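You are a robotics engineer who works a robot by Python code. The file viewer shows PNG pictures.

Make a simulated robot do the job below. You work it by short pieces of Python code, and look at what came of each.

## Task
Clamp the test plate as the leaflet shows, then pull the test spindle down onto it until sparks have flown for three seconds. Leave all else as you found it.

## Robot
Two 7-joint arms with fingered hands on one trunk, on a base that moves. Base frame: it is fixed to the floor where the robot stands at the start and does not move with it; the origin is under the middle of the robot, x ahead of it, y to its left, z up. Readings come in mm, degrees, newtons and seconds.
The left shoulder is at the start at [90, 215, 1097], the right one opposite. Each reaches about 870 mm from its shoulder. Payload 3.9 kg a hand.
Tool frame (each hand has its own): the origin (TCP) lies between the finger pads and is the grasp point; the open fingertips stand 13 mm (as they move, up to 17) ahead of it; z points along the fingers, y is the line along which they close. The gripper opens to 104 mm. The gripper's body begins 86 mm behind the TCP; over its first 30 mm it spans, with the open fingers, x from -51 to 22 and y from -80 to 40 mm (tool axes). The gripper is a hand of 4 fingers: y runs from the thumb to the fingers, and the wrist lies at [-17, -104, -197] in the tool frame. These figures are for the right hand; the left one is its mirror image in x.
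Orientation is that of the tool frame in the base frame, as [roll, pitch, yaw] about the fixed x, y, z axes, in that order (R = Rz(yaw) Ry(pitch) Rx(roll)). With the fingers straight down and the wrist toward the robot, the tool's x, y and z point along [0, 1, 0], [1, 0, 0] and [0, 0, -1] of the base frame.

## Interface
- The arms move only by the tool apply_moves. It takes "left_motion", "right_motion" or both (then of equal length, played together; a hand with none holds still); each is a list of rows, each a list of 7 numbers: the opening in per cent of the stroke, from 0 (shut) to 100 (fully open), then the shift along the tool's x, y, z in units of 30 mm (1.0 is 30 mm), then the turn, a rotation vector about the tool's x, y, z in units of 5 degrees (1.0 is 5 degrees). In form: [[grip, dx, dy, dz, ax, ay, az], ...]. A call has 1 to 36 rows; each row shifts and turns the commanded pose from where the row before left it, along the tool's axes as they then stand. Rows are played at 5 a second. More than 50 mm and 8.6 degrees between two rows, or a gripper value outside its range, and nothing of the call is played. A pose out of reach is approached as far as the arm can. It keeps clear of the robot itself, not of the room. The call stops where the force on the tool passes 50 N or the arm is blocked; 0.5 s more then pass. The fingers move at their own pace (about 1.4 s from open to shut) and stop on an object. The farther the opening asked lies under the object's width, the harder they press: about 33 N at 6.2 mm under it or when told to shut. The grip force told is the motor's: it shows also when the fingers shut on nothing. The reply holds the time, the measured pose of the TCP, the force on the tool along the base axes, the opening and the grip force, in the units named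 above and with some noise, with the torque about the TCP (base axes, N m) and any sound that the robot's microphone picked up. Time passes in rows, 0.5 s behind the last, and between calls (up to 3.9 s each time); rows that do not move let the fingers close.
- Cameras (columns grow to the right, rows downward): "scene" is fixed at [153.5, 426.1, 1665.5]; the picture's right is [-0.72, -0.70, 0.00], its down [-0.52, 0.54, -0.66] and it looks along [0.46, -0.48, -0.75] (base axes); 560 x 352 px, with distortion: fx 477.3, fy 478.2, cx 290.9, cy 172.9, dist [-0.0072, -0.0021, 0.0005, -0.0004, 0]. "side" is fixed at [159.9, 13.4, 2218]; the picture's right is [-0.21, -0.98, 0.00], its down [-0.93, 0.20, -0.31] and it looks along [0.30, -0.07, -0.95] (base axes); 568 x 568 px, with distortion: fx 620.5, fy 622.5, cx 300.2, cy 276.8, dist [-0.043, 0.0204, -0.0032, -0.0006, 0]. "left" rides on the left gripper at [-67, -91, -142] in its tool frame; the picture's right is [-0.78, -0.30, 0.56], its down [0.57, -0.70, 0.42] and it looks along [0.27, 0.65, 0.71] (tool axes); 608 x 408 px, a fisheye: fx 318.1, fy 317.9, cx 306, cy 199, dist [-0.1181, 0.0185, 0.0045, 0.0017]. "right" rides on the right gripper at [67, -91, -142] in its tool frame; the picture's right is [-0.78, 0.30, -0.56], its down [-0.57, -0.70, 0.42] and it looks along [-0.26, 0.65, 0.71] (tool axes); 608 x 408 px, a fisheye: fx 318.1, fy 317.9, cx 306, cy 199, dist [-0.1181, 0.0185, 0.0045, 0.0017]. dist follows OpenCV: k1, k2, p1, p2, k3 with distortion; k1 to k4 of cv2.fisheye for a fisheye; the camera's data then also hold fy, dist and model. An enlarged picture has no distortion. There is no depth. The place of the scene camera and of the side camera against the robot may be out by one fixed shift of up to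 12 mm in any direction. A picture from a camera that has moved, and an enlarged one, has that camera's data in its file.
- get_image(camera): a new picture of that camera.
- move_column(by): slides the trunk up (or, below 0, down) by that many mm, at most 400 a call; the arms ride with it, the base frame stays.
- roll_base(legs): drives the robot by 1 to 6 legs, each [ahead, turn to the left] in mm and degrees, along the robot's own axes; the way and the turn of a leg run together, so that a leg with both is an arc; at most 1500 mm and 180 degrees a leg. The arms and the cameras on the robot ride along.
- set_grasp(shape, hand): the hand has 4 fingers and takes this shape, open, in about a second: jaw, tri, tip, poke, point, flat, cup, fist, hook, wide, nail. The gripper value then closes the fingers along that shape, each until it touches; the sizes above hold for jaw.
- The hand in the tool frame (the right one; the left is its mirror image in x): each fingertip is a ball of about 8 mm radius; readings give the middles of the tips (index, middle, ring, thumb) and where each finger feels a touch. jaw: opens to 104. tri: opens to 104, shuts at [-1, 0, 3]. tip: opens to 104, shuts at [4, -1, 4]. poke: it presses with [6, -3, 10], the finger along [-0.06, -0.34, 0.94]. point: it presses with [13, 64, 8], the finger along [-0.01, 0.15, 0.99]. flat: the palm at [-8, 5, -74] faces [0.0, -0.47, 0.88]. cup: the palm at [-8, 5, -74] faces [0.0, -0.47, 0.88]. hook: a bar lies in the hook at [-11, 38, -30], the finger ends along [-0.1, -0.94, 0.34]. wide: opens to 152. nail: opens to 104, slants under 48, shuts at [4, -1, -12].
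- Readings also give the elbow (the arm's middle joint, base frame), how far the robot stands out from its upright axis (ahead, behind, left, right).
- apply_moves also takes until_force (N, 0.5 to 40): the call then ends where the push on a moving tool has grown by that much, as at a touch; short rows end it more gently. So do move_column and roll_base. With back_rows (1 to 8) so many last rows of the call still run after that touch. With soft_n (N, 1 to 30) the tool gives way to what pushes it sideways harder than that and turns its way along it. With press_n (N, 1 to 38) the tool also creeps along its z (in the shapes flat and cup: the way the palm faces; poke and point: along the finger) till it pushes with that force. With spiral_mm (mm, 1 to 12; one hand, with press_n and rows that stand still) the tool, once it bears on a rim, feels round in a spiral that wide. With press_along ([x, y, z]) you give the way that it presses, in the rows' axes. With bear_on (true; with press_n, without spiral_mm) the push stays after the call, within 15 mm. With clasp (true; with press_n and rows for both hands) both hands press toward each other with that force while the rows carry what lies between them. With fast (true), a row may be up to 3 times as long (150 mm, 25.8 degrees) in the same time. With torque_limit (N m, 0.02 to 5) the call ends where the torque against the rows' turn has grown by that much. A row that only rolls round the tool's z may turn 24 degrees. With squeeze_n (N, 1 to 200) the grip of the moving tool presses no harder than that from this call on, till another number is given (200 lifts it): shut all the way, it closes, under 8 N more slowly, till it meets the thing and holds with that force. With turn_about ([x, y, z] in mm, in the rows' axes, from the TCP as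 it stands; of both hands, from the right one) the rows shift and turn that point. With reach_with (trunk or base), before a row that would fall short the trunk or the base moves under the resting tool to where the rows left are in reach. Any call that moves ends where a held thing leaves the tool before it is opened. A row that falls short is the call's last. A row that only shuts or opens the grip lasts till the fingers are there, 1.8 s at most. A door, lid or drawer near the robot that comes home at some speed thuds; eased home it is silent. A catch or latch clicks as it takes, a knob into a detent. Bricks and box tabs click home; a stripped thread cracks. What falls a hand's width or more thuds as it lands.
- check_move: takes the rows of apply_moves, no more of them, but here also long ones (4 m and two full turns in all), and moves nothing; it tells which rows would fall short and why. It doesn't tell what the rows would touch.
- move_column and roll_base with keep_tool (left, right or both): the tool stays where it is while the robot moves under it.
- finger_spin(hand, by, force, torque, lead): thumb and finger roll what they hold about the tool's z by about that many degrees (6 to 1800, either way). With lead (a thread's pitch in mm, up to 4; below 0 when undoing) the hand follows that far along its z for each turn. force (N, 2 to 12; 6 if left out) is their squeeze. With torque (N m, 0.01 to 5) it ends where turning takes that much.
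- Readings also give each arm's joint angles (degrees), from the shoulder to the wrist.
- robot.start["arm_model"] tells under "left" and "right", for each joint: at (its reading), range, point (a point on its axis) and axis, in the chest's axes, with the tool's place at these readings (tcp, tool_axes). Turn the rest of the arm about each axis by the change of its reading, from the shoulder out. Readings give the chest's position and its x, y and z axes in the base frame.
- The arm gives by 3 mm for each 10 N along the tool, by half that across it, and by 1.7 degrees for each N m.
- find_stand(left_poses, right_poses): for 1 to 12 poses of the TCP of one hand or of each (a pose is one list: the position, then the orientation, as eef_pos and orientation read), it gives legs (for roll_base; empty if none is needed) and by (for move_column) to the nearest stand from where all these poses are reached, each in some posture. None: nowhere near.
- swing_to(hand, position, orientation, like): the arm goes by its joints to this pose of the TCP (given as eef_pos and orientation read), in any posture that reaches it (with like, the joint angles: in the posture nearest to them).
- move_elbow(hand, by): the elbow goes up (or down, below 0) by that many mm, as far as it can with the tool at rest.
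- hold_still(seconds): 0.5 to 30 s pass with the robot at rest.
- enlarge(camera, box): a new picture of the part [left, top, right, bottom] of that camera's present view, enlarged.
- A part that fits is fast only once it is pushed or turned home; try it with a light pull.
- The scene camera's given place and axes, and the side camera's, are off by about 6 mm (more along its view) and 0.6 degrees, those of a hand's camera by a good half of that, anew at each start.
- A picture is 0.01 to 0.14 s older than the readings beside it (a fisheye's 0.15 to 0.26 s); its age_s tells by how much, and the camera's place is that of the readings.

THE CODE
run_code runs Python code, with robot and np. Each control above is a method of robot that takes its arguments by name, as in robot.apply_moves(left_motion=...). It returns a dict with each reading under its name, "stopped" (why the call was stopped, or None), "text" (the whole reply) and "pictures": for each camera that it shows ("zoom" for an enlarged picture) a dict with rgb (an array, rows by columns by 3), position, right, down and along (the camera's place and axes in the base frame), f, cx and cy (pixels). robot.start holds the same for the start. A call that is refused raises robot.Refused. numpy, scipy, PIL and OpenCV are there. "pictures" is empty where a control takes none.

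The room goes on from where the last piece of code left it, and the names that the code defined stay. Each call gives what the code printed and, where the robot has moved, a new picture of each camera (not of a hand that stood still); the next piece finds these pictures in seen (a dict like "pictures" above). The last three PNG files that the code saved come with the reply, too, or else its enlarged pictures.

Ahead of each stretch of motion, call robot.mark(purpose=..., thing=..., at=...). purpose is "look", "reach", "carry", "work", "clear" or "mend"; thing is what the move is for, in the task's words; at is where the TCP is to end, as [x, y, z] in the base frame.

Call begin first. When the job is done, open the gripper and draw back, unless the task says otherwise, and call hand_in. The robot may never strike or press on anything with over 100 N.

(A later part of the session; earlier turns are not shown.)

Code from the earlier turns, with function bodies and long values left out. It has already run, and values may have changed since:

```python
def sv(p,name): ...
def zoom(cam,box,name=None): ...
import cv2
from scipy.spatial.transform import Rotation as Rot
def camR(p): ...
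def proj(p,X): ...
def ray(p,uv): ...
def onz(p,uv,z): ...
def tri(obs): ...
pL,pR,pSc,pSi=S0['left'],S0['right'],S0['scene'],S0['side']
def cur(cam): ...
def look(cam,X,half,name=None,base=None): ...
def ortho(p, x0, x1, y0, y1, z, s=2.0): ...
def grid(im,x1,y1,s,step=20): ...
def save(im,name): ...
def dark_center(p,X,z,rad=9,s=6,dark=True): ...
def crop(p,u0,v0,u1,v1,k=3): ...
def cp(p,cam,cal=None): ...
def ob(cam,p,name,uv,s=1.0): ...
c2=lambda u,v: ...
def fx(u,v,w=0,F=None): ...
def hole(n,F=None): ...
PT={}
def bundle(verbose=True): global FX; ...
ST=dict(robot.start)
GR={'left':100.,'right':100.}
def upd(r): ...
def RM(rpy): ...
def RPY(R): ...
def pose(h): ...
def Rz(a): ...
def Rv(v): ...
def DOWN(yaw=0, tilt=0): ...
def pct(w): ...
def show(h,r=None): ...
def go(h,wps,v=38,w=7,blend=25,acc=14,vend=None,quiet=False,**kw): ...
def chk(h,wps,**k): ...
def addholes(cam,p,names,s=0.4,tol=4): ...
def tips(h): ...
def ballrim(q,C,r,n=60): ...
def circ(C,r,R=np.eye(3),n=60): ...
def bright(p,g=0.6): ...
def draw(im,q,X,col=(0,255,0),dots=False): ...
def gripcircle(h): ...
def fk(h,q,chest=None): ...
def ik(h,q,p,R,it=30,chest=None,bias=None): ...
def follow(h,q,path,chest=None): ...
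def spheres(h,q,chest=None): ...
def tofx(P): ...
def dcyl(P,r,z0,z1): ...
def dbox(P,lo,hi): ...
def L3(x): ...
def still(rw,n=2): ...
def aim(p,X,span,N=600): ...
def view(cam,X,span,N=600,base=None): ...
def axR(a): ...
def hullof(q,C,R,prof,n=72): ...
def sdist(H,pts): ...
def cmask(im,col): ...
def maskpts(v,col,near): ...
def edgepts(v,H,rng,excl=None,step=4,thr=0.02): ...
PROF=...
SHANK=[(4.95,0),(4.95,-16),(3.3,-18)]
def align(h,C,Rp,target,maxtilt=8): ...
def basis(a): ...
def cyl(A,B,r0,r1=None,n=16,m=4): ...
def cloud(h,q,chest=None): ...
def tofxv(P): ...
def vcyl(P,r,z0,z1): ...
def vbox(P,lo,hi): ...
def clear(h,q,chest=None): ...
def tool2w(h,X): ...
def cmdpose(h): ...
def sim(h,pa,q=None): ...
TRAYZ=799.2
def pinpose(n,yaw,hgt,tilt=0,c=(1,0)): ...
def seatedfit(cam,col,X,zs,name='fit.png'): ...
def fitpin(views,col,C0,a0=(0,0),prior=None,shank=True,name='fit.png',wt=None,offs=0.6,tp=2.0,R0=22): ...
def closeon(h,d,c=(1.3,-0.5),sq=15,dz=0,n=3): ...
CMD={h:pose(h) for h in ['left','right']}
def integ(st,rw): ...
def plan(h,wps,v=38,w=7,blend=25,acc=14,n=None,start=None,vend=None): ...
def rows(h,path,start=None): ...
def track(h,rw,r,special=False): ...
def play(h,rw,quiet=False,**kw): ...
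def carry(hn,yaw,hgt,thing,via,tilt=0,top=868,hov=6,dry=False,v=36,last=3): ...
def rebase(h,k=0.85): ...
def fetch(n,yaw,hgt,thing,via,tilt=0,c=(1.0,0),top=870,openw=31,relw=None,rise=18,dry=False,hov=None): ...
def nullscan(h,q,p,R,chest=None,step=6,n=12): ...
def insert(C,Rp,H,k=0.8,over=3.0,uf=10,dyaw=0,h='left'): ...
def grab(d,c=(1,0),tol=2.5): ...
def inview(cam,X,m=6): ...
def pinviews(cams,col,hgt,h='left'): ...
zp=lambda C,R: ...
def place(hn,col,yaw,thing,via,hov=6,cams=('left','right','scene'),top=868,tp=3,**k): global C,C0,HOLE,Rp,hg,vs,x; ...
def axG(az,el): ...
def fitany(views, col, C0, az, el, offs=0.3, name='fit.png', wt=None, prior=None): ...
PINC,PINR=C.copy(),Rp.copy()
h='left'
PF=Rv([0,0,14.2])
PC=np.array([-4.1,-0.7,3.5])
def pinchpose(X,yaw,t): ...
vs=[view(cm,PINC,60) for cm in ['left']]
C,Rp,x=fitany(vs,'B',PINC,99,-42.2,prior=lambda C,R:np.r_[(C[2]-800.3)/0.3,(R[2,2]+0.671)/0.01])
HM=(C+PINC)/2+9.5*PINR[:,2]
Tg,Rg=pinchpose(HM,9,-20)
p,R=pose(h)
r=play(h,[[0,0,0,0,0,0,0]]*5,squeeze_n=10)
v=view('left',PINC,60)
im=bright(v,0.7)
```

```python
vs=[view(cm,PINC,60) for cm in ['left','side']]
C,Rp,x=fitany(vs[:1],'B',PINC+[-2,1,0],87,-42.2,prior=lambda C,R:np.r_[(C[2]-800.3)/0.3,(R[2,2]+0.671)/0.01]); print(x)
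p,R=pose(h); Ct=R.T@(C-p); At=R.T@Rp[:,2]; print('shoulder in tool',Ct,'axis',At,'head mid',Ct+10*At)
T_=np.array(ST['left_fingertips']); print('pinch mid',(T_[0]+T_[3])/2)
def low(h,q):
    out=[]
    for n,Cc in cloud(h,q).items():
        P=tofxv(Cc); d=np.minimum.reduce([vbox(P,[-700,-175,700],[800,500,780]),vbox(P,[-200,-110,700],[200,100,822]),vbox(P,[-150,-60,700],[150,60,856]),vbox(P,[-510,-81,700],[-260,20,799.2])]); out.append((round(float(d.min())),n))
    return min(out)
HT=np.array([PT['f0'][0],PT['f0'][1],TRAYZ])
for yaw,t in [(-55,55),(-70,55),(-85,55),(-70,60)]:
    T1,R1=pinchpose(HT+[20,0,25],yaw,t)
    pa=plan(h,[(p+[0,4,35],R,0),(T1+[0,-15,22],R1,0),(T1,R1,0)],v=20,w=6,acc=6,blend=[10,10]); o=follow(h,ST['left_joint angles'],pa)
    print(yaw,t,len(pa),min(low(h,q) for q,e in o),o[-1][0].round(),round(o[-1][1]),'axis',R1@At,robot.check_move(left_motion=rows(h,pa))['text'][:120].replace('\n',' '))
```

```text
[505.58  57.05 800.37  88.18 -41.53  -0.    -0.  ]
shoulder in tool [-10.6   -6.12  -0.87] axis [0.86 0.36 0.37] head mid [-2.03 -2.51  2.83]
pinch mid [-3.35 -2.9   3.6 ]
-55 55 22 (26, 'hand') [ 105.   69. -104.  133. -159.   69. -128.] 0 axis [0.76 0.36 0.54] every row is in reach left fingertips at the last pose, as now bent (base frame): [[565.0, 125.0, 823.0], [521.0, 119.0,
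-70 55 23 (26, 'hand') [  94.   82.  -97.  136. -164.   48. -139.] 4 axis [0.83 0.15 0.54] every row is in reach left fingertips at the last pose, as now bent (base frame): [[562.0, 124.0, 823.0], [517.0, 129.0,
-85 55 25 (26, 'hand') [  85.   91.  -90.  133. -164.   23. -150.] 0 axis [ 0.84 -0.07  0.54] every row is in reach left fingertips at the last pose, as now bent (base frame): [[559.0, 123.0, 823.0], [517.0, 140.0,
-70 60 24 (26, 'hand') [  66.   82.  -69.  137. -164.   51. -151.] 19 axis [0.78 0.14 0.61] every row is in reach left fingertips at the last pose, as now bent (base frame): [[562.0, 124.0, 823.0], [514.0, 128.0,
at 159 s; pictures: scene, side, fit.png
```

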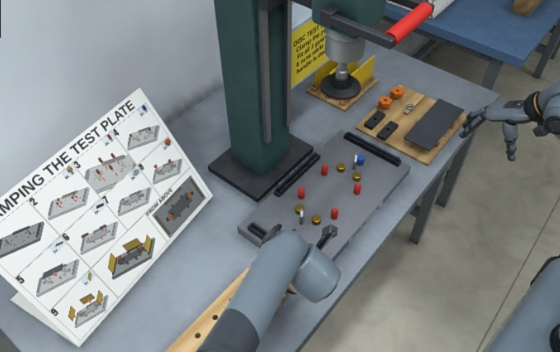

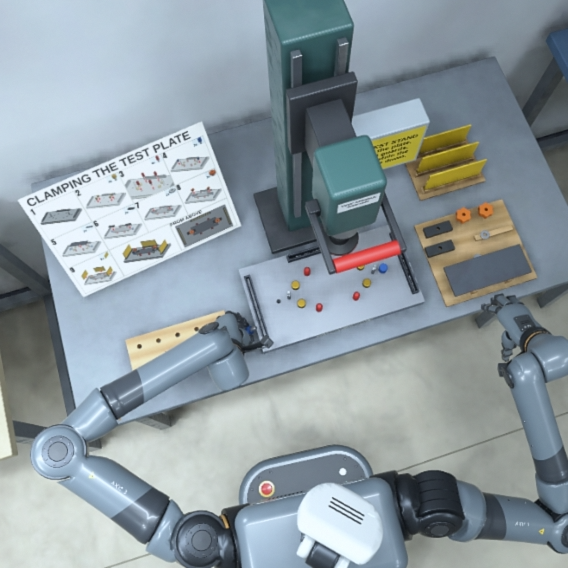

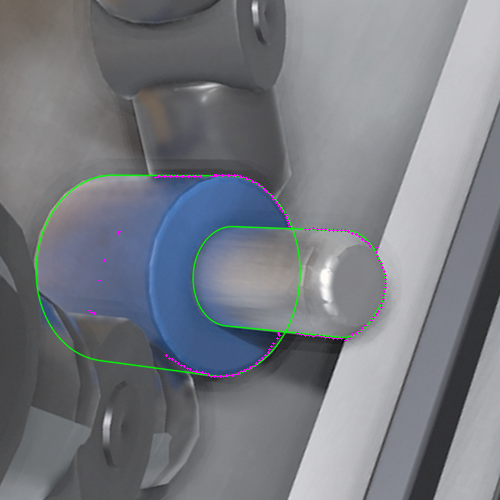

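```python
PA=(T_[0]-T_[3])/np.linalg.norm(T_[0]-T_[3]); skew=np.degrees(np.arcsin(PA@At)); print('skew',skew)
def levelled(yaw,t,PA,At):
    # tool orientation: pinch axis raised by the skew so that turning about it brings the post upright
    _,R=pinchpose([0,0,0],yaw,t); a=R@PA; want=np.arcsin(PA@At); k=np.cross(a,[0,0,1.]); k/=np.linalg.norm(k)
    return Rot.from_rotvec(k*(want-np.arcsin(a[2]))).as_matrix()@R
for yaw,t in [(-45,55),(-55,54)]:
    R1=levelled(yaw,t,PA,At); T1=HT+[0,0,11]-R1@(Ct-18*At)
    pa=plan(h,[(p+[0,4,35],R,0),(T1+[0,-12,18],R1,0),(T1,R1,0)],v=20,w=6,acc=6,blend=[10,10],vend=3); o=follow(h,ST['left_joint angles'],pa)
    print(yaw,t,len(pa),min(low(h,q) for q,e in o),o[-1][0].round(),round(o[-1][1]),'axis',R1@At,'cam',T1+R1@np.array([-67,-91,-142]),robot.check_move(left_motion=rows(h,pa))['text'][:60].replace('\n',' '))
```

```text
skew 6.8195210362977114
-45 55 20 (26, 'hand') [ 105.   65. -107.  133. -163.   81. -113.] 0 axis [0.63 0.55 0.56] cam [387.17  83.23 828.56] every row is in reach left fingertips at the last pose, as n
-55 54 21 (26, 'hand') [ 109.   71. -112.  136. -164.   68. -113.] 19 axis [0.72 0.43 0.54] cam [380.54 110.87 831.06] every row is in reach left fingertips at the last pose, as n
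at 159 s; pictures: scene, side
```

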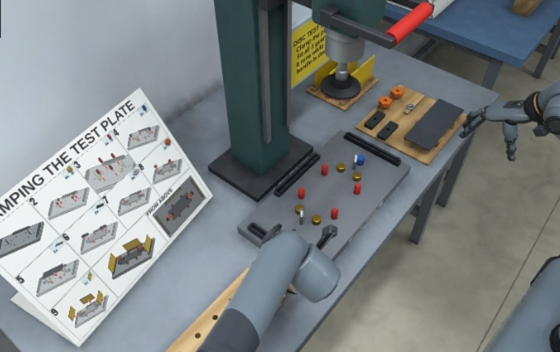

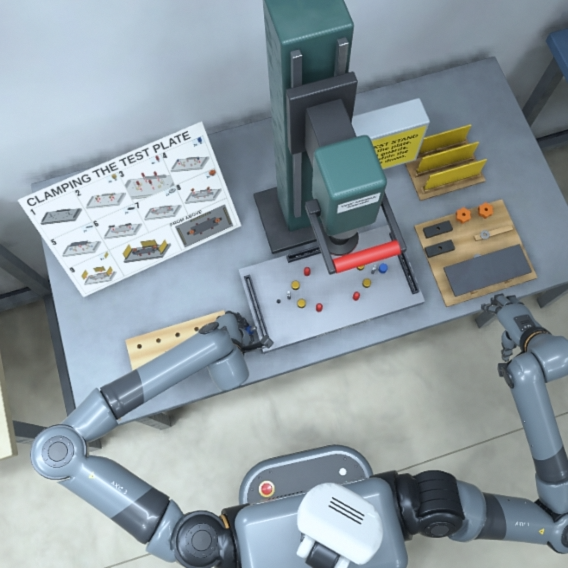

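```python
R1=levelled(-42,54,PA,At); T1=HT+[0,0,11]-R1@(Ct-18*At)
pa=plan(h,[(p+[0,4,35],R,0),(T1+[0,-12,18],R1,0),(T1,R1,0)],v=16,w=5.5,acc=5,blend=[10,10],vend=3); o=follow(h,ST['left_joint angles'],pa)
txt=robot.check_move(left_motion=rows(h,pa))['text']; print(len(pa),o[-1][0].round(),txt[:50])
robot.mark(purpose='mend',thing='blue post',at=L3(T1))
if 'every row' in txt:
    r=play(h,still(rows(h,pa),2)); print(ST['left_joint angles'])
    p,R=pose(h); Cw=p+R@Ct; Aw=R@At
    vs=[view(cm,Cw,70) for cm in ['left','side','scene']]; ims=[]
    for v in vs:
        im=bright(v,0.7)
        for pr in (PROF['B'],SHANK): cv2.polylines(im,[np.round(hullof(v,Cw,basis(Aw),pr)*16).astype(np.int32)],True,(0,255,0),1,cv2.LINE_AA,4)
        draw(im,v,circ(HT,5.25,n=30),(255,0,0),True); ims.append(im[50:550,50:550])
    save(np.hstack(ims),'a.png')
```

```text
22 [ 106.   63. -106.  131. -160.   83. -112.] every row is in reach
left fingertips at the last 
left t 164.1 pos [555.6 150.8 830.6] rpy [149.1 -47.7  80.6] F [-1.1 -0.4 -0.4] w 13.7 gf 10.4 | stop None
    left_mean force: [-0.44, 0.05, -1.08]
    left_fingertips: [[-7.6, 12.0, 3.9], [10.9, -2.4, -57.7], [29.8, -3.7, -63.4], [-1.0, -17.9, 3.0]]
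    left_touch: [[-6.2, 6.6, 3.6], -, -, [-2.7, -11.7, 2.7]]
    right_mean force: [-0.15, 0.03, 0.12]
    left joints allow a turn about the tool's z of: [50.0, -40.0]
    meas-cmd [0.02 0.03 0.87]
[105.3, 63.3, -106.4, 131.7, -160.3, 83.2, -112.6]
at 164 s; pictures: scene, left, side, a.png
```

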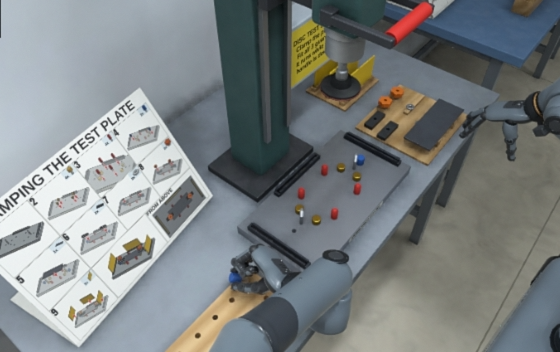

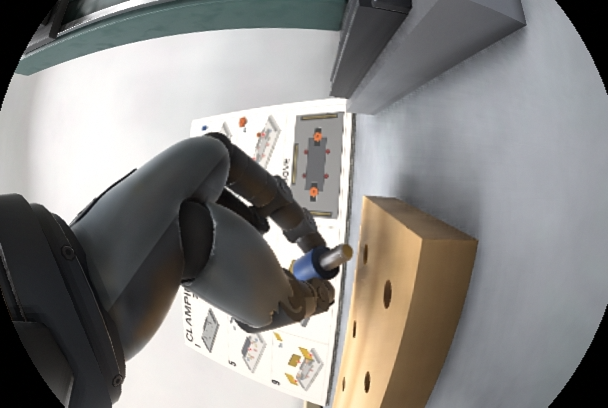

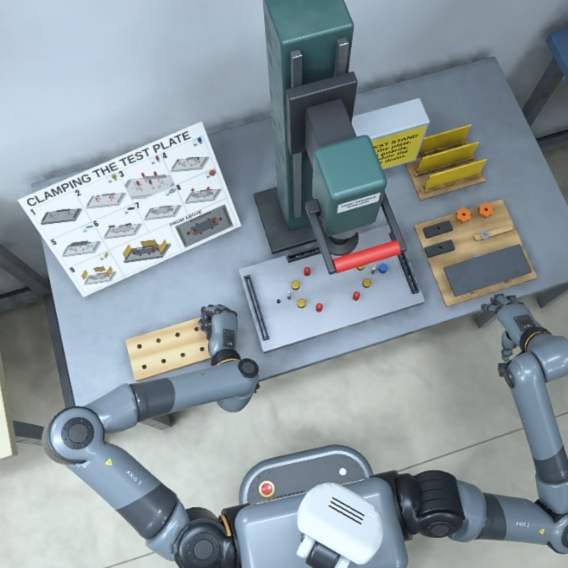

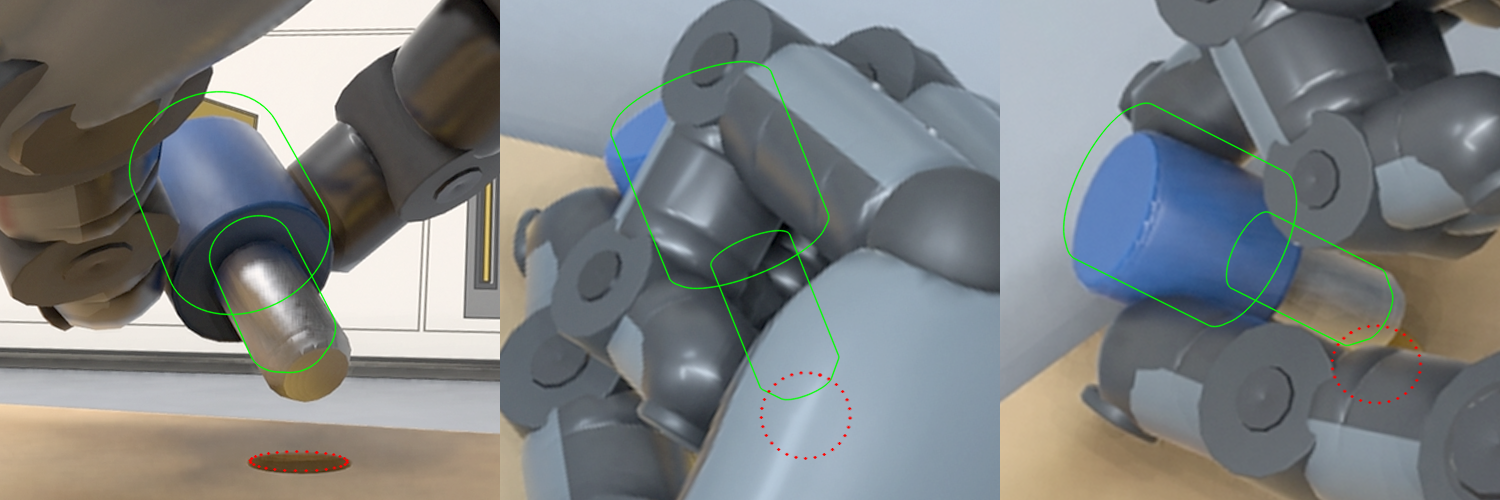

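```python
az=np.degrees(np.arctan2(Aw[1],Aw[0])); el=np.degrees(np.arcsin(Aw[2]))
vs=[view(cm,Cw-[0,0,3],60) for cm in ['left','scene']]
C,Rp,x=fitany(vs,'B',Cw+[0,-1,-3],az,el,wt=[1,.7]); print(x,az,el)
Ct=R.T@(C-p); At=R.T@Rp[:,2]; T_=np.array(ST['left_fingertips']); PM=(T_[0]+T_[3])/2; PA=(T_[0]-T_[3])/np.linalg.norm(T_[0]-T_[3])
print('shoulder in tool',Ct,At,'pinch along axis',(PM-Ct)@At,'off axis',(PM-Ct)-((PM-Ct)@At)*At,'skew',np.degrees(np.arcsin(PA@At)),'pinch axis world',R@PA,'tip-hole',C-18*Rp[:,2]-HT)
```

```text
[548.42 145.47 818.03  49.99  32.67   0.01  -0.    -0.77   1.55] 44.08987171483987 33.00613610228778
shoulder in tool [-13.63  -7.23  -0.01] [0.89 0.28 0.37] pinch along axis 10.745408758731646 off axis [-0.2   1.28 -0.49] skew 5.291520449541608 pinch axis world [ 0.76 -0.63  0.16] tip-hole [ 0.49 -1.96  9.11]
at 164 s; pictures: fit.png
```

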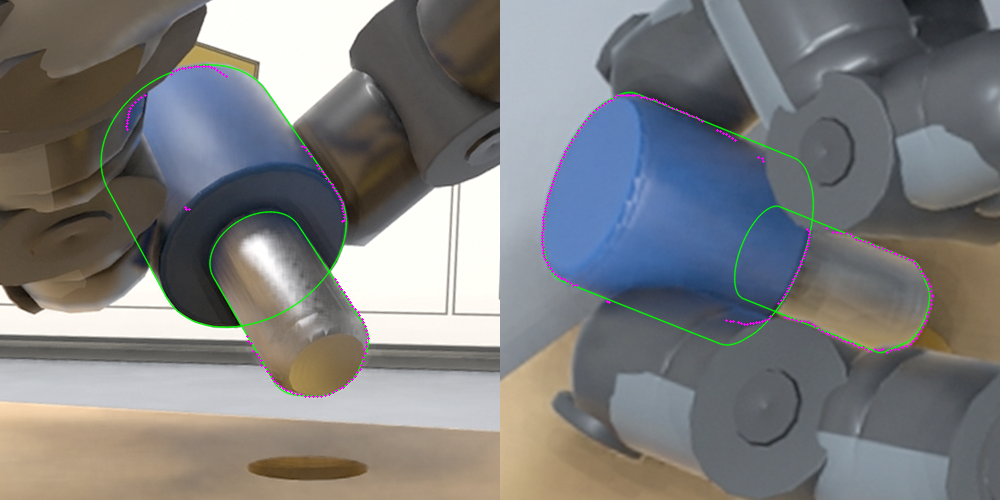

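```python
A=Rp[:,2]; dr=np.array([A[0],A[1],0]); dr/=np.linalg.norm(dr); tip0=C-18*A
seat=HT-1.2*dr+[0,0,2.0]; rebase(h); p0,R0=CMD[h]
d1=seat+2.5*A+[0,0,1.5]-tip0; d2=seat-2.5*A-[0,0,0.5]-tip0
pa=plan(h,[(p0+d1,R0,0),(p0+d2,R0,0)],v=2,acc=2,blend=1)
r=play(h,rows(h,pa),until_force=2.5); print('moved',pose(h)[0]-p,'planned to seat',seat-tip0)
p2,R2=pose(h); vs=[view(cm,p2+R2@Ct-[0,0,3],60) for cm in ['left','scene']]
C2,Rp2,x=fitany(vs,'B',p2+R2@Ct,x[3],x[4],wt=[1,.7]); print(x,'tip-hole',C2-18*Rp2[:,2]-HT)
```

```text
left t 165.8 pos [552.1 150.7 820.2] rpy [149.3 -47.6  80.3] F [ 0.5 -0.6  0.5] w 14.5 gf 10.4 | stop None
    left_fingertips: [[-7.6, 12.0, 3.9], [10.9, -2.4, -57.7], [29.8, -3.7, -63.4], [0.6, -18.5, 1.9]]
    left_touch: [[-5.2, 7.0, 3.9], -, -, [-1.4, -12.0, 3.1]]
    left joints allow a turn about the tool's z of: [50.0, -40.0]
    meas-cmd [-0.62  0.34 -0.92]
moved [ -3.5  -0.1 -10.4] planned to seat [-1.26  1.04 -7.11]
[544.85 145.87 809.31  47.08  31.16  -0.01   0.01   1.96  -3.21] tip-hole [-3.83 -1.22  0.8 ]
at 166 s; pictures: scene, left, side, fit.png
```

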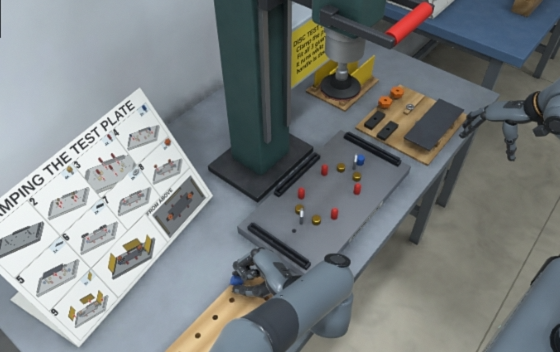

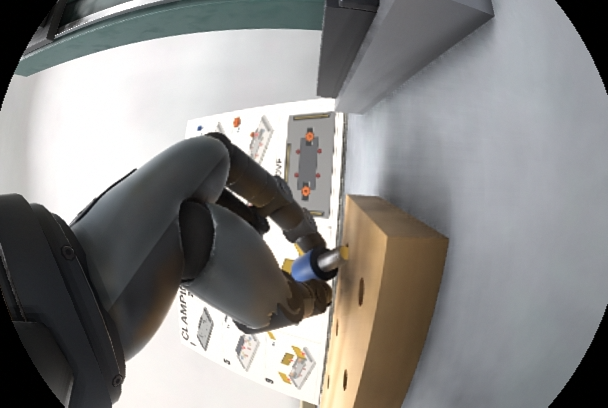

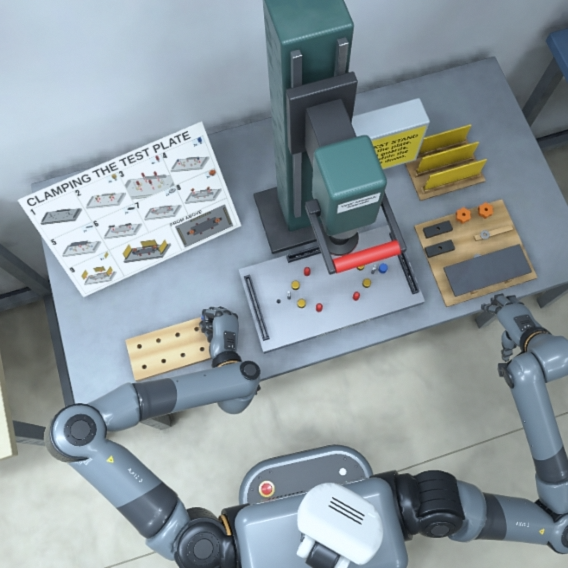

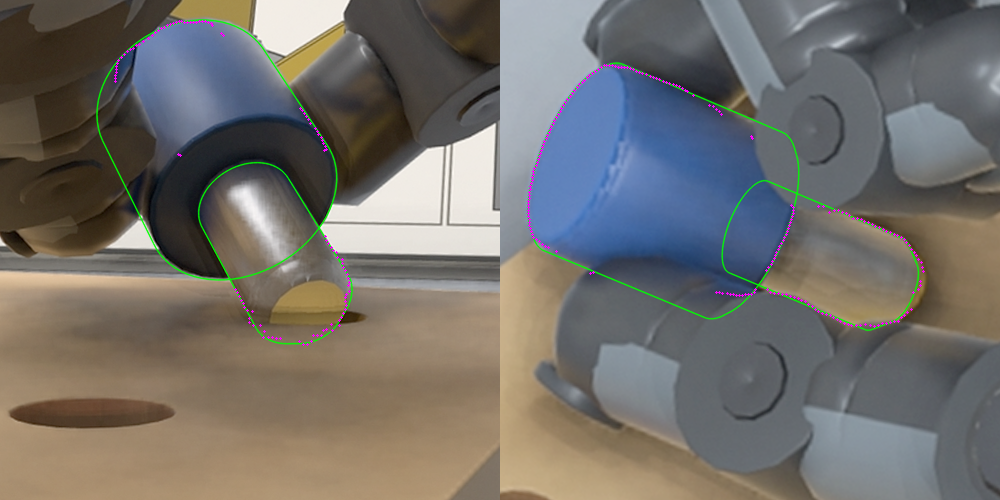

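```python
p2,R2=pose(h); Lp=28.7; A2=Rp2[:,2]; e0=np.degrees(np.arcsin(A2[2])); pin0=C2+10.7*A2
dr=np.array([A2[0],A2[1],0]); dr/=np.linalg.norm(dr); off0=(C2-18*A2-HT)*[1,1,0]
def pinchat(e):
    k=(90-e)/(90-e0); tz=np.interp(e,[e0,40,60,75,85,90],[0.3,-0.8,-2.2,-4,-6.5,-8])
    return HT+off0*k+[0,0,tz]+Lp*(np.cos(np.radians(e))*dr+np.sin(np.radians(e))*np.array([0,0,1.]))
rebase(h,0.5); pc,Rc=CMD[h]
pa=[(pc+pinchat(e)-pin0,Rc,0) for e in np.arange(e0+2,64,3.5)]
r=play(h,rows(h,pa),until_force=12,squeeze_n=8)
p3,R3=pose(h); Cg=pin0+(p3-p2)-10.7*axG(x[3],60)[:,2]
vs=[view(cm,Cg,60) for cm in ['left','scene']]
C3,Rp3,x=fitany(vs,'B',Cg,x[3],60,wt=[1,.7]); print(x,'tip-hole',C3-18*Rp3[:,2]-HT)
```

```text
left t 167.9 pos [547.1 142.9 825.6] rpy [149.2 -47.6  80.4] F [-0.3  0.6 -0.8] w 13.9 gf 7.6 | stop None
    left_fingertips: [[-7.6, 12.0, 3.9], [10.9, -2.4, -57.7], [29.8, -3.7, -63.4], [-0.6, -17.9, 2.7]]
    left_touch: [[-6.8, 6.9, 4.0], -, -, [-1.1, -12.8, 3.4]]
    left joints allow a turn about the tool's z of: [50.0, -40.0]
    meas-cmd [ 0.02 -0.29 -1.55]
[540.63 137.55 815.04  49.53  33.35   0.02  -0.01  -2.96   5.4 ] tip-hole [-7.32 -9.71  5.94]
at 168 s; pictures: scene, left, side, fit.png
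```

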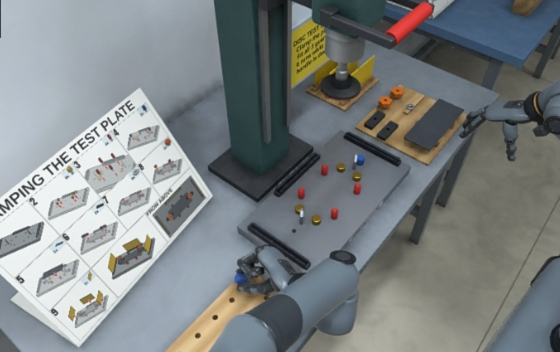

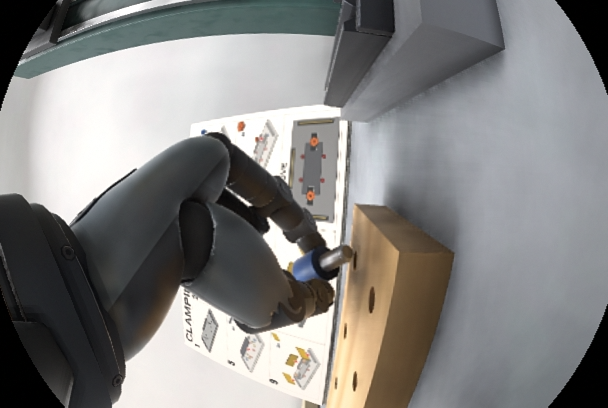

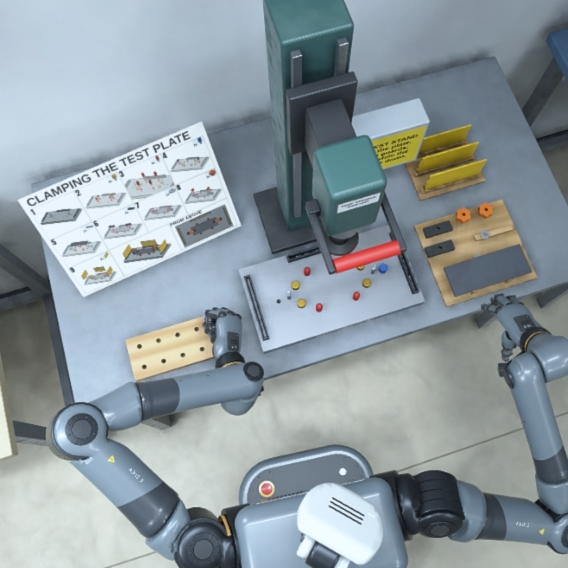

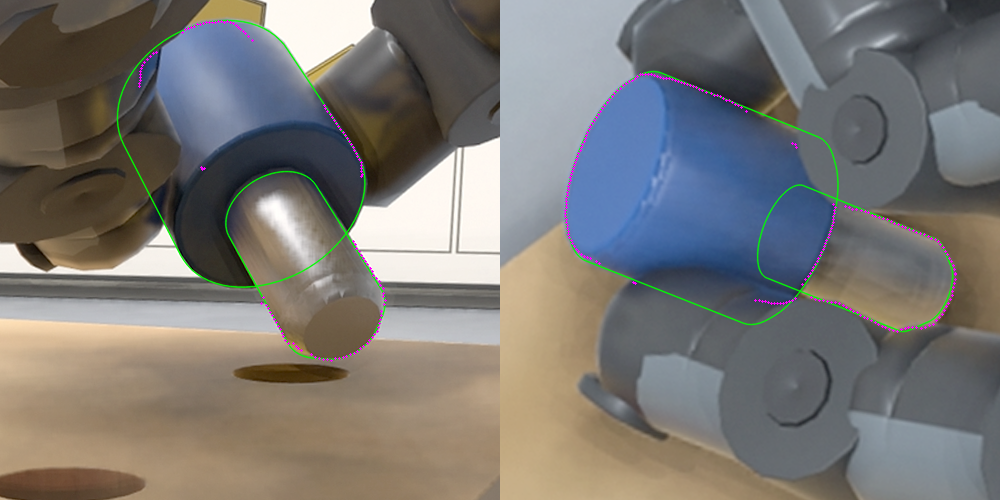

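```python
A=Rp3[:,2]; dr=np.array([A[0],A[1],0]); dr/=np.linalg.norm(dr); tip0=C3-18*A
seat=HT-3.0*dr+[0,0,0.3]; rebase(h); p0,R0=CMD[h]
pa=plan(h,[(p0+HT+1.0*dr+[0,0,6]-tip0,R0,0),(p0+HT-0.5*dr+[0,0,1.5]-tip0,R0,0),(p0+seat-7*A-tip0,R0,0)],v=2.6,acc=2,blend=1)
r=play(h,rows(h,pa),until_force=4.5); print('moved',pose(h)[0]-p3,'planned to seat',seat-tip0)
p2,R2=pose(h); Cg=C3+p2-p3; vs=[view(cm,Cg,60) for cm in ['left','scene']]
C2,Rp2,x=fitany(vs,'B',Cg,x[3],x[4],wt=[1,.7]); print(x,'tip-hole',C2-18*Rp2[:,2]-HT)
```

```text
left t 171.0 pos [551.9 149.4 819.3] rpy [149.2 -47.6  80.4] F [ 0.6  1.5 -0.3] w 13.8 gf 8.3 | stop stopped in row 12 (left hand): the force on the tool changed by as much as was asked; the commanded pose now lies on the row's line, as far along as the tool got
    left_fingertips: [[-7.6, 12.0, 3.9], [10.9, -2.4, -57.7], [29.8, -3.7, -63.4], [1.3, -18.0, 2.4]]
    left_touch: [[-6.1, 6.8, 4.2], -, -, [-1.7, -12.1, 3.4]]
    left joints allow a turn about the tool's z of: [50.0, -40.0]
    stopped in row 12 (left hand): the force on the tool changed by as much as was asked; the commanded pose now lies on the row's line, as far along as the tool got
    meas-cmd [0. 0. 0.]
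moved [ 4.8  6.5 -6.3] planned to seat [ 5.38  7.43 -5.64]
[545.87 143.48 807.56  49.73  33.02   0.01  -0.    -1.31   2.78] tip-hole [-2.08 -3.86 -1.45]
at 171 s; pictures: scene, left, side, fit.png
```

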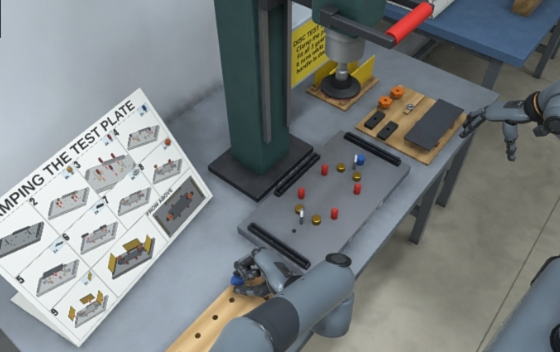

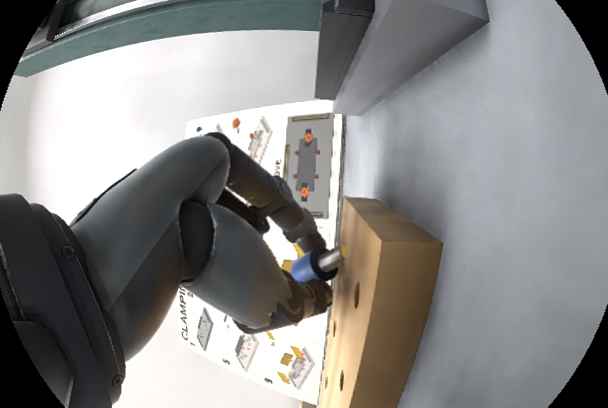

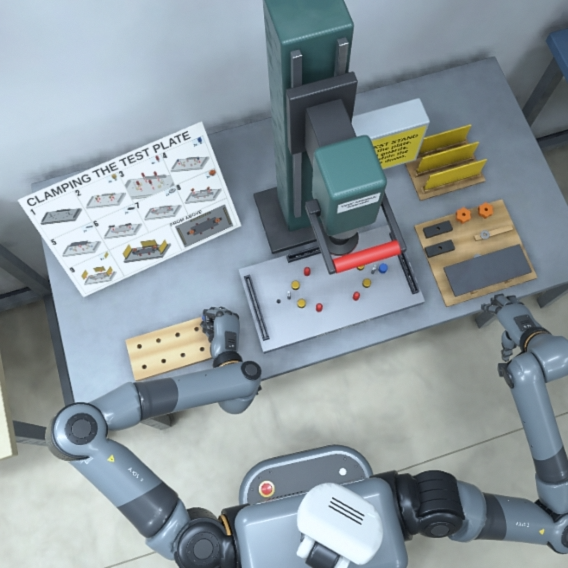

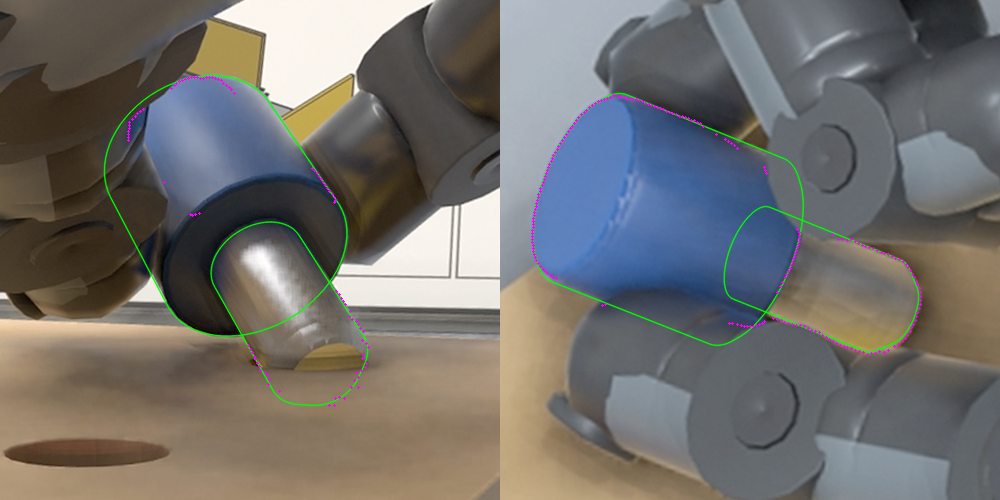

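```python
A2=Rp2[:,2]; e0=np.degrees(np.arcsin(A2[2])); pin0=C2+10.7*A2
dr=np.array([A2[0],A2[1],0]); dr/=np.linalg.norm(dr); off0=(C2-18*A2-HT)*[1,1,0]
def pinchat(e,pre=2.8):
    k=(90-e)/(90-e0); tz=np.interp(e,[e0,45,60,75,85,90],[-1.5,-2,-3,-4.5,-6.5,-8])
    return HT+off0*k+[0,0,tz]+(Lp-pre)*(np.cos(np.radians(e))*dr+np.sin(np.radians(e))*np.array([0,0,1.]))
pc,Rc=CMD[h]
pa=[(pc+pinchat(e0,1.5)-pin0,Rc,0),(pc+pinchat(e0)-pin0,Rc,0)]+[(pc+pinchat(e)-pin0,Rc,0) for e in np.arange(e0+2,64,3)]
r=play(h,rows(h,pa),until_force=16,squeeze_n=7)
p3,R3=pose(h); Cg=pin0+(p3-p2)-10.7*axG(x[3],55)[:,2]
vs=[view(cm,Cg,60) for cm in ['left','scene']]
C3,Rp3,x=fitany(vs,'B',Cg,x[3],55,wt=[1,.7]); print(x,'tip-hole',C3-18*Rp3[:,2]-HT)
```

```text
left t 173.8 pos [544.2 141.8 826.4] rpy [149.2 -47.7  80.5] F [0.7 3.8 1.7] w 12.0 gf 6.9 | stop None
    left_fingertips: [[-7.7, 11.3, 5.2], [10.9, -2.4, -57.7], [29.8, -3.7, -63.4], [-1.1, -17.8, 3.8]]
    left_touch: [[-6.2, 6.7, 3.9], -, -, [-2.6, -12.2, 3.4]]
    left joints allow a turn about the tool's z of: [50.0, -310.0]
    meas-cmd [-1.06 -0.47  1.62]
[542.19 141.34 812.67  57.11  54.75  -0.01   0.     1.6   -3.15] tip-hole [-1.64 -3.2  -1.23]
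at 174 s; pictures: scene, left, side, fit.png
```

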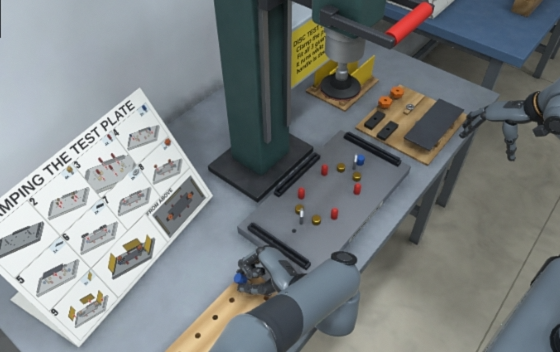

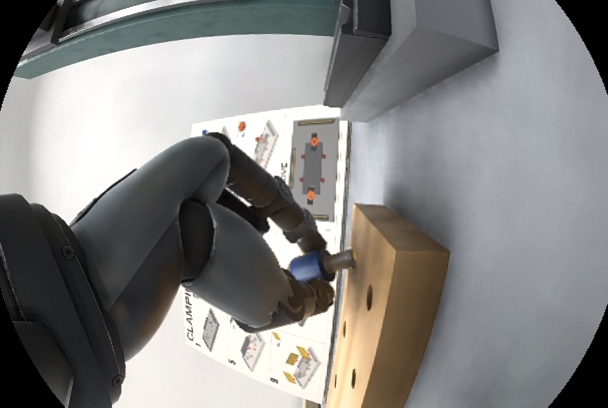

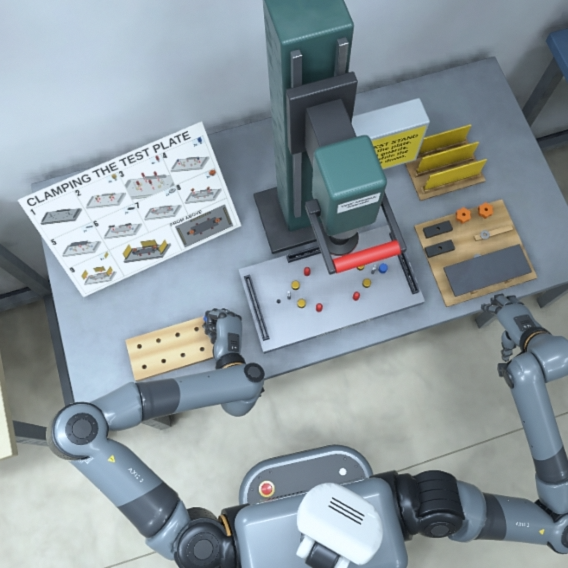

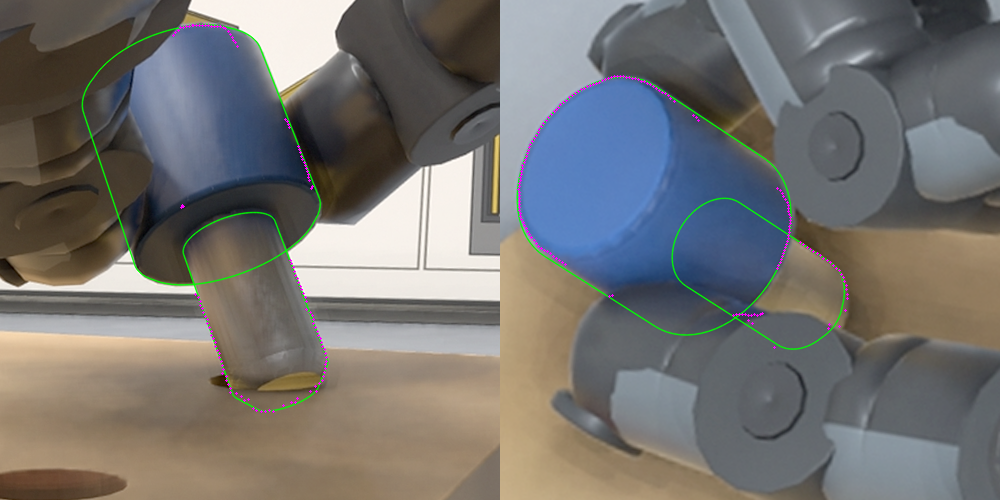

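```python
A3=Rp3[:,2]; T_=np.array(ST['left_fingertips']); PMw=p3+R3@((T_[0]+T_[3])/2); s_=(PMw-C3)@A3; print('pinch along axis',s_,'pinch axis',R3@(T_[0]-T_[3])/np.linalg.norm(T_[0]-T_[3]))
Lp=18+s_; pin0=C3+s_*A3; e0=np.degrees(np.arcsin(A3[2])); dr=np.array([A3[0],A3[1],0]); dr/=np.linalg.norm(dr)
def pinchat(e,f,tz): return HT-f*dr+[0,0,tz]+Lp*(np.cos(np.radians(e))*dr+np.sin(np.radians(e))*np.array([0,0,1.]))
pc,Rc=CMD[h]; base=p3-pin0      # TCP = pinch + base
key=[(e0,1.0,-1.8),(e0,0.6,-3.8)]+[(e,np.interp(e,[55,60,75,84],[1,2,2.2,2]),np.interp(e,[55,65,75,84],[-4,-5,-6.5,-8.5])) for e in np.arange(e0+3,84,3)]
pa=[(base+pinchat(*k),Rc,0) for k in key]
r=play(h,rows(h,pa),until_force=14)
p4,R4=pose(h); Cg=pin0+(p4-p3)-s_*axG(x[3],80)[:,2]
vs=[view(cm,Cg,60) for cm in ['left','scene']]
C4,Rp4,x=fitany(vs,'B',Cg,x[3],80,wt=[1,.7]); print(x,'tip-hole',C4-18*Rp4[:,2]-HT)
```

```text
pinch along axis 6.852119383475246 pinch axis [ 0.77 -0.62  0.15]
left t 176.5 pos [536.8 134.8 825.6] rpy [149.1 -47.6  80.5] F [0.6 0.9 2.6] w 11.6 gf 7.0 | stop None
    left_fingertips: [[-8.2, 10.1, 3.9], [10.9, -2.4, -57.7], [29.8, -3.7, -63.4], [-0.2, -16.6, 2.9]]
    left_touch: [[-6.6, 7.4, 3.8], -, -, [-1.8, -11.7, 2.9]]
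    left joints allow a turn about the tool's z of: [50.0, -300.0]
    meas-cmd [-2.07  0.57  1.67]
[537.29 134.98 815.89  99.33  78.02  -0.01   0.     0.83  -1.32] tip-hole [-0.3  -4.52 -0.91]
at 176 s; pictures: scene, left, side, fit.png
```

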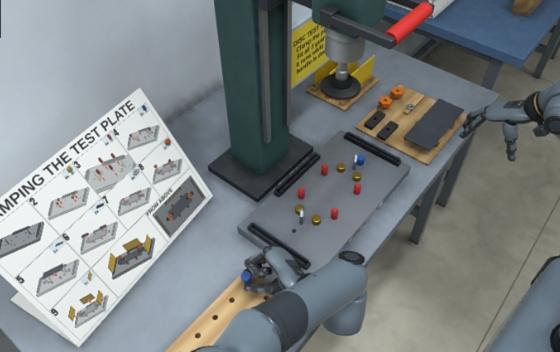

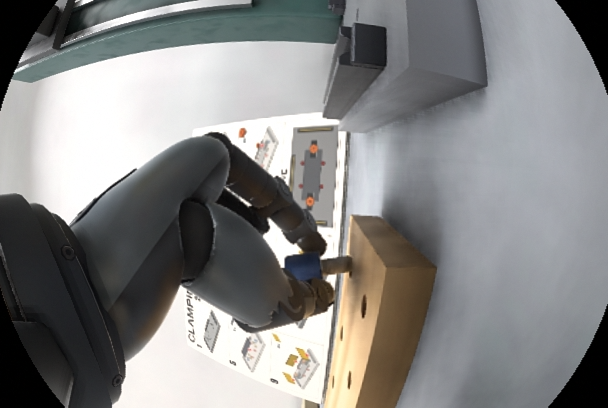

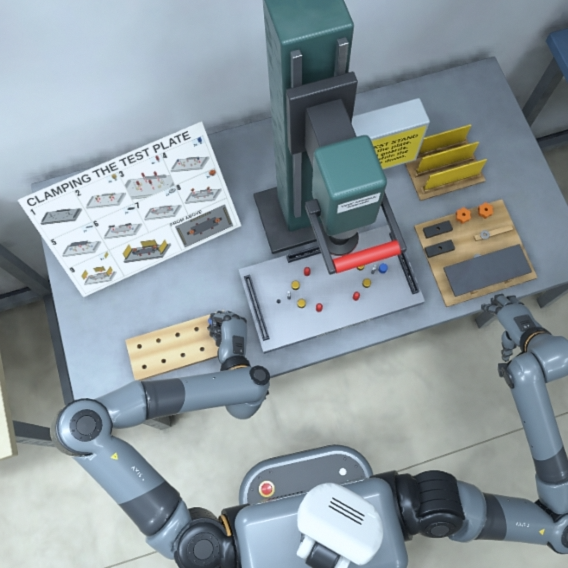

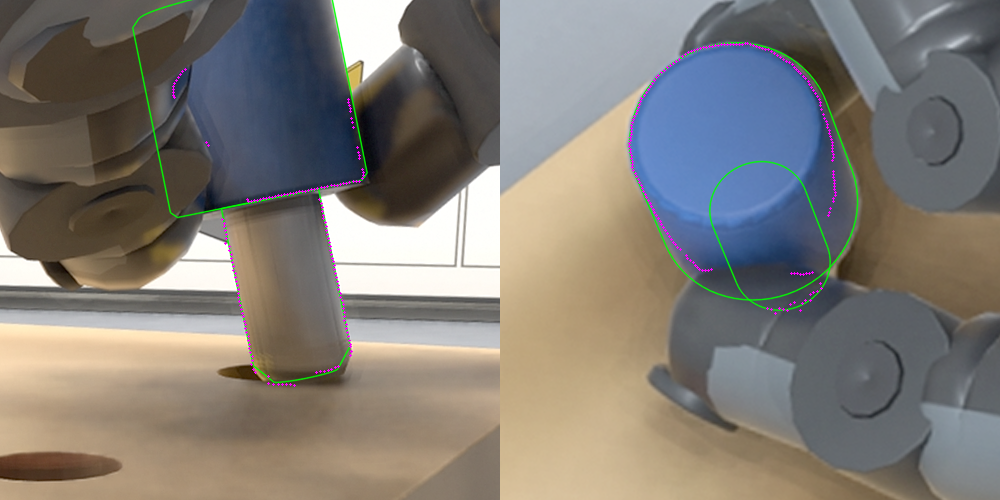

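```python
A4=Rp4[:,2]; T_=np.array(ST['left_fingertips']); PMw=p4+R4@((T_[0]+T_[3])/2); print('pinch along axis',(PMw-C4)@A4,'tips along',[(p4+R4@t-C4)@A4 for t in T_[[0,3]]])
T,RT=align(h,C4,Rp4,HT,maxtilt=15)
for dep in [18,10,6]:
    q,e=ik(h,ST['left_joint angles'],T+[0,0,dep],RT); print(dep,q.round(),e,low(h,q),'cam',T+[0,0,dep]+RT@np.array([-67,-91,-142]),'tips z',(T+[0,0,dep]+T_[[0,3]]@RT.T)[:,2]-TRAYZ,'DIP',(T+[0,0,dep]+RT@np.array([-18,25,-10]))[2]-TRAYZ)
print(onz(cp(pSi,'side'),(240,385),779.5),tofx(onz(cp(pSi,'side'),(240,385),779.5)))
```

```text
pinch along axis 3.5924539646757716 tips along [np.float64(2.6957294651709325), np.float64(4.489178464180499)]
18 [ 107.   54. -106.  130. -156.   91. -120.] 0.015673823637684332 (21, 'cam') cam [372.36  60.06 818.16] tips z [20.7  22.49] DIP 22.014776601966673
10 [ 106.   53. -107.  129. -157.   91. -120.] 0.004901379033683664 (13, 'cam') cam [372.36  60.06 810.16] tips z [12.7  14.49] DIP 14.014776601966673
6 [ 105.   53. -107.  129. -157.   92. -119.] 0.005548787069011449 (9, 'cam') cam [372.36  60.06 806.16] tips z [ 8.7  10.49] DIP 10.014776601966673
[386.34 107.18 779.5 ] [-274.26 -159.05  779.5 ]
at 176 s; pictures: none, as the robot has not moved
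```

```python
pc,Rc=CMD[h]
pa=plan(h,[(pc+[-0.5,0.5,4],Rc,0),(T+[0,0,21.5],RT,0)],v=4,w=2.2,acc=2,blend=1,vend=1)
r=play(h,still(rows(h,pa),2),squeeze_n=9)
p5,R5=pose(h); Cg=p5+R5@R4.T@(C4-p4)
vs=[view(cm,Cg,60) for cm in ['left','scene']]
C5,Rp5,x=fitpin(vs,'B',Cg,wt=[1,.7],tp=5,offs=0.3); HOLE=HT; print(x,'tip-hole',C5-18*Rp5[:,2]-HT)
```

```text
left t 178.5 pos [536.6 132.2 830.5] rpy [156.5 -58.5  74.4] F [-0.1  0.  -0.5] w 12.7 gf 9.0 | stop None
    left_mean force: [0.44, 0.36, -0.55]
    left_fingertips: [[-8.2, 10.1, 3.9], [10.9, -2.4, -57.7], [29.8, -3.7, -63.4], [-0.1, -16.9, 2.7]]
    left_touch: [[-6.8, 5.8, 4.2], -, -, [-2.1, -12.2, 2.8]]
    right_mean force: [0.26, 0.16, 0.1]
    left joints allow a turn about the tool's z of: [50.0, -30.0]
    meas-cmd [-1.   -1.01  0.23]
[535.81 136.62 822.37   0.24   0.05  -0.01  -0.01   1.38  -0.8 ] tip-hole [-2.46  0.79  5.17]
at 179 s; pictures: scene, left, side, fit.png
```

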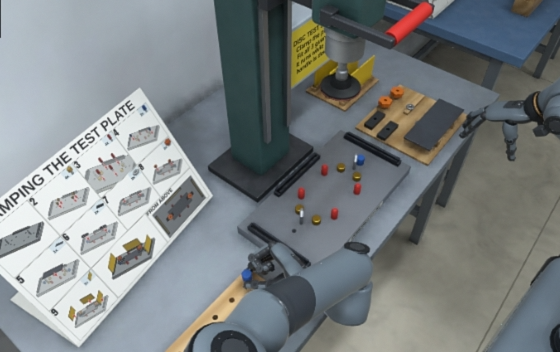

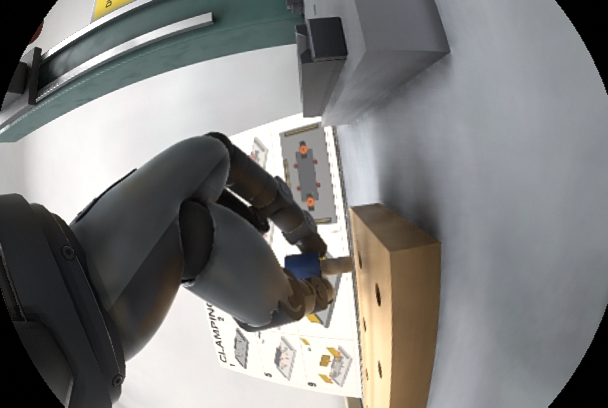

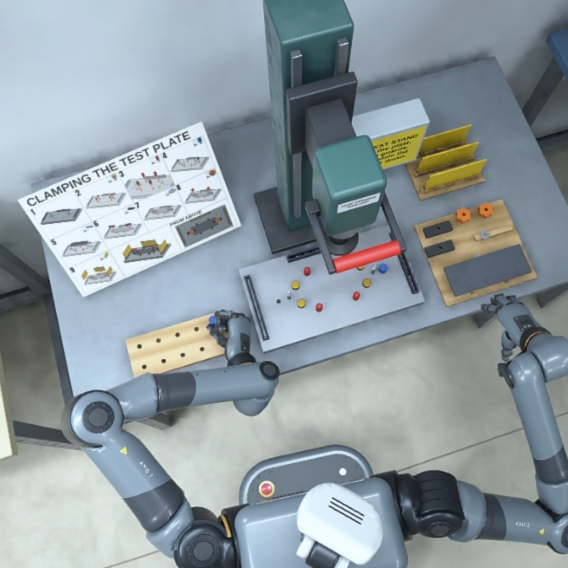

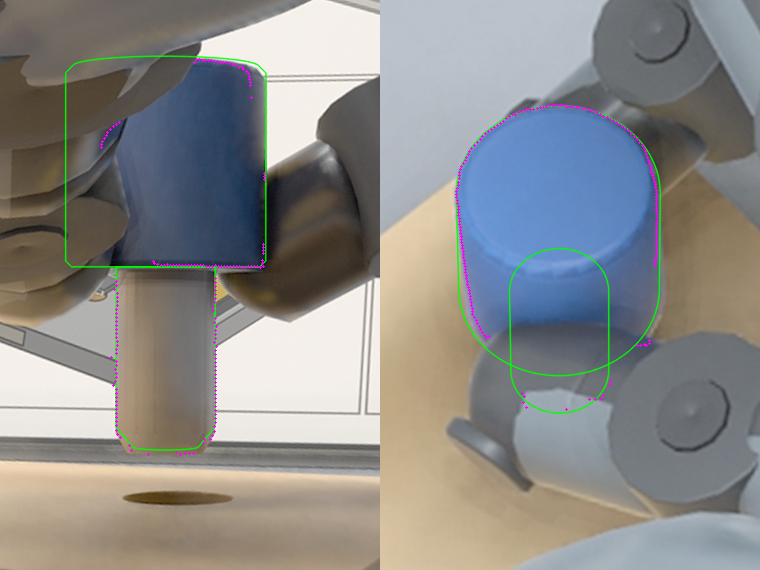

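```python
rebase(h); pc,Rc=CMD[h]; e=np.array([2.0,-0.5,0])
pa=[(pc+e*.6-[0,0,1],Rc,0),(pc+e-[0,0,2.5],Rc,0)]+[(pc+e-[0,0,z_],Rc,0) for z_ in [4,5.5,7,9,11,13,15]]
r=play(h,rows(h,pa),until_force=3); print('went down',p5[2]-pose(h)[0][2])
v=view('left',HT+[0,0,12],60); save(bright(v,0.7),'a.png')
```

```text
left t 180.7 pos [538.2 133.1 816.6] rpy [156.5 -58.4  74.4] F [0.5 0.7 0. ] w 12.3 gf 8.8 | stop None
    left_fingertips: [[-8.2, 10.1, 3.9], [10.9, -2.4, -57.7], [29.8, -3.7, -63.4], [-0.1, -16.9, 2.7]]
    left_touch: [[-6.5, 7.4, 4.4], -, -, [-1.3, -12.7, 3.1]]
    left joints allow a turn about the tool's z of: [50.0, -30.0]
    meas-cmd [-0.39  0.87  0.79]
went down 13.899999999999977
at 181 s; pictures: scene, left, side, a.png
```

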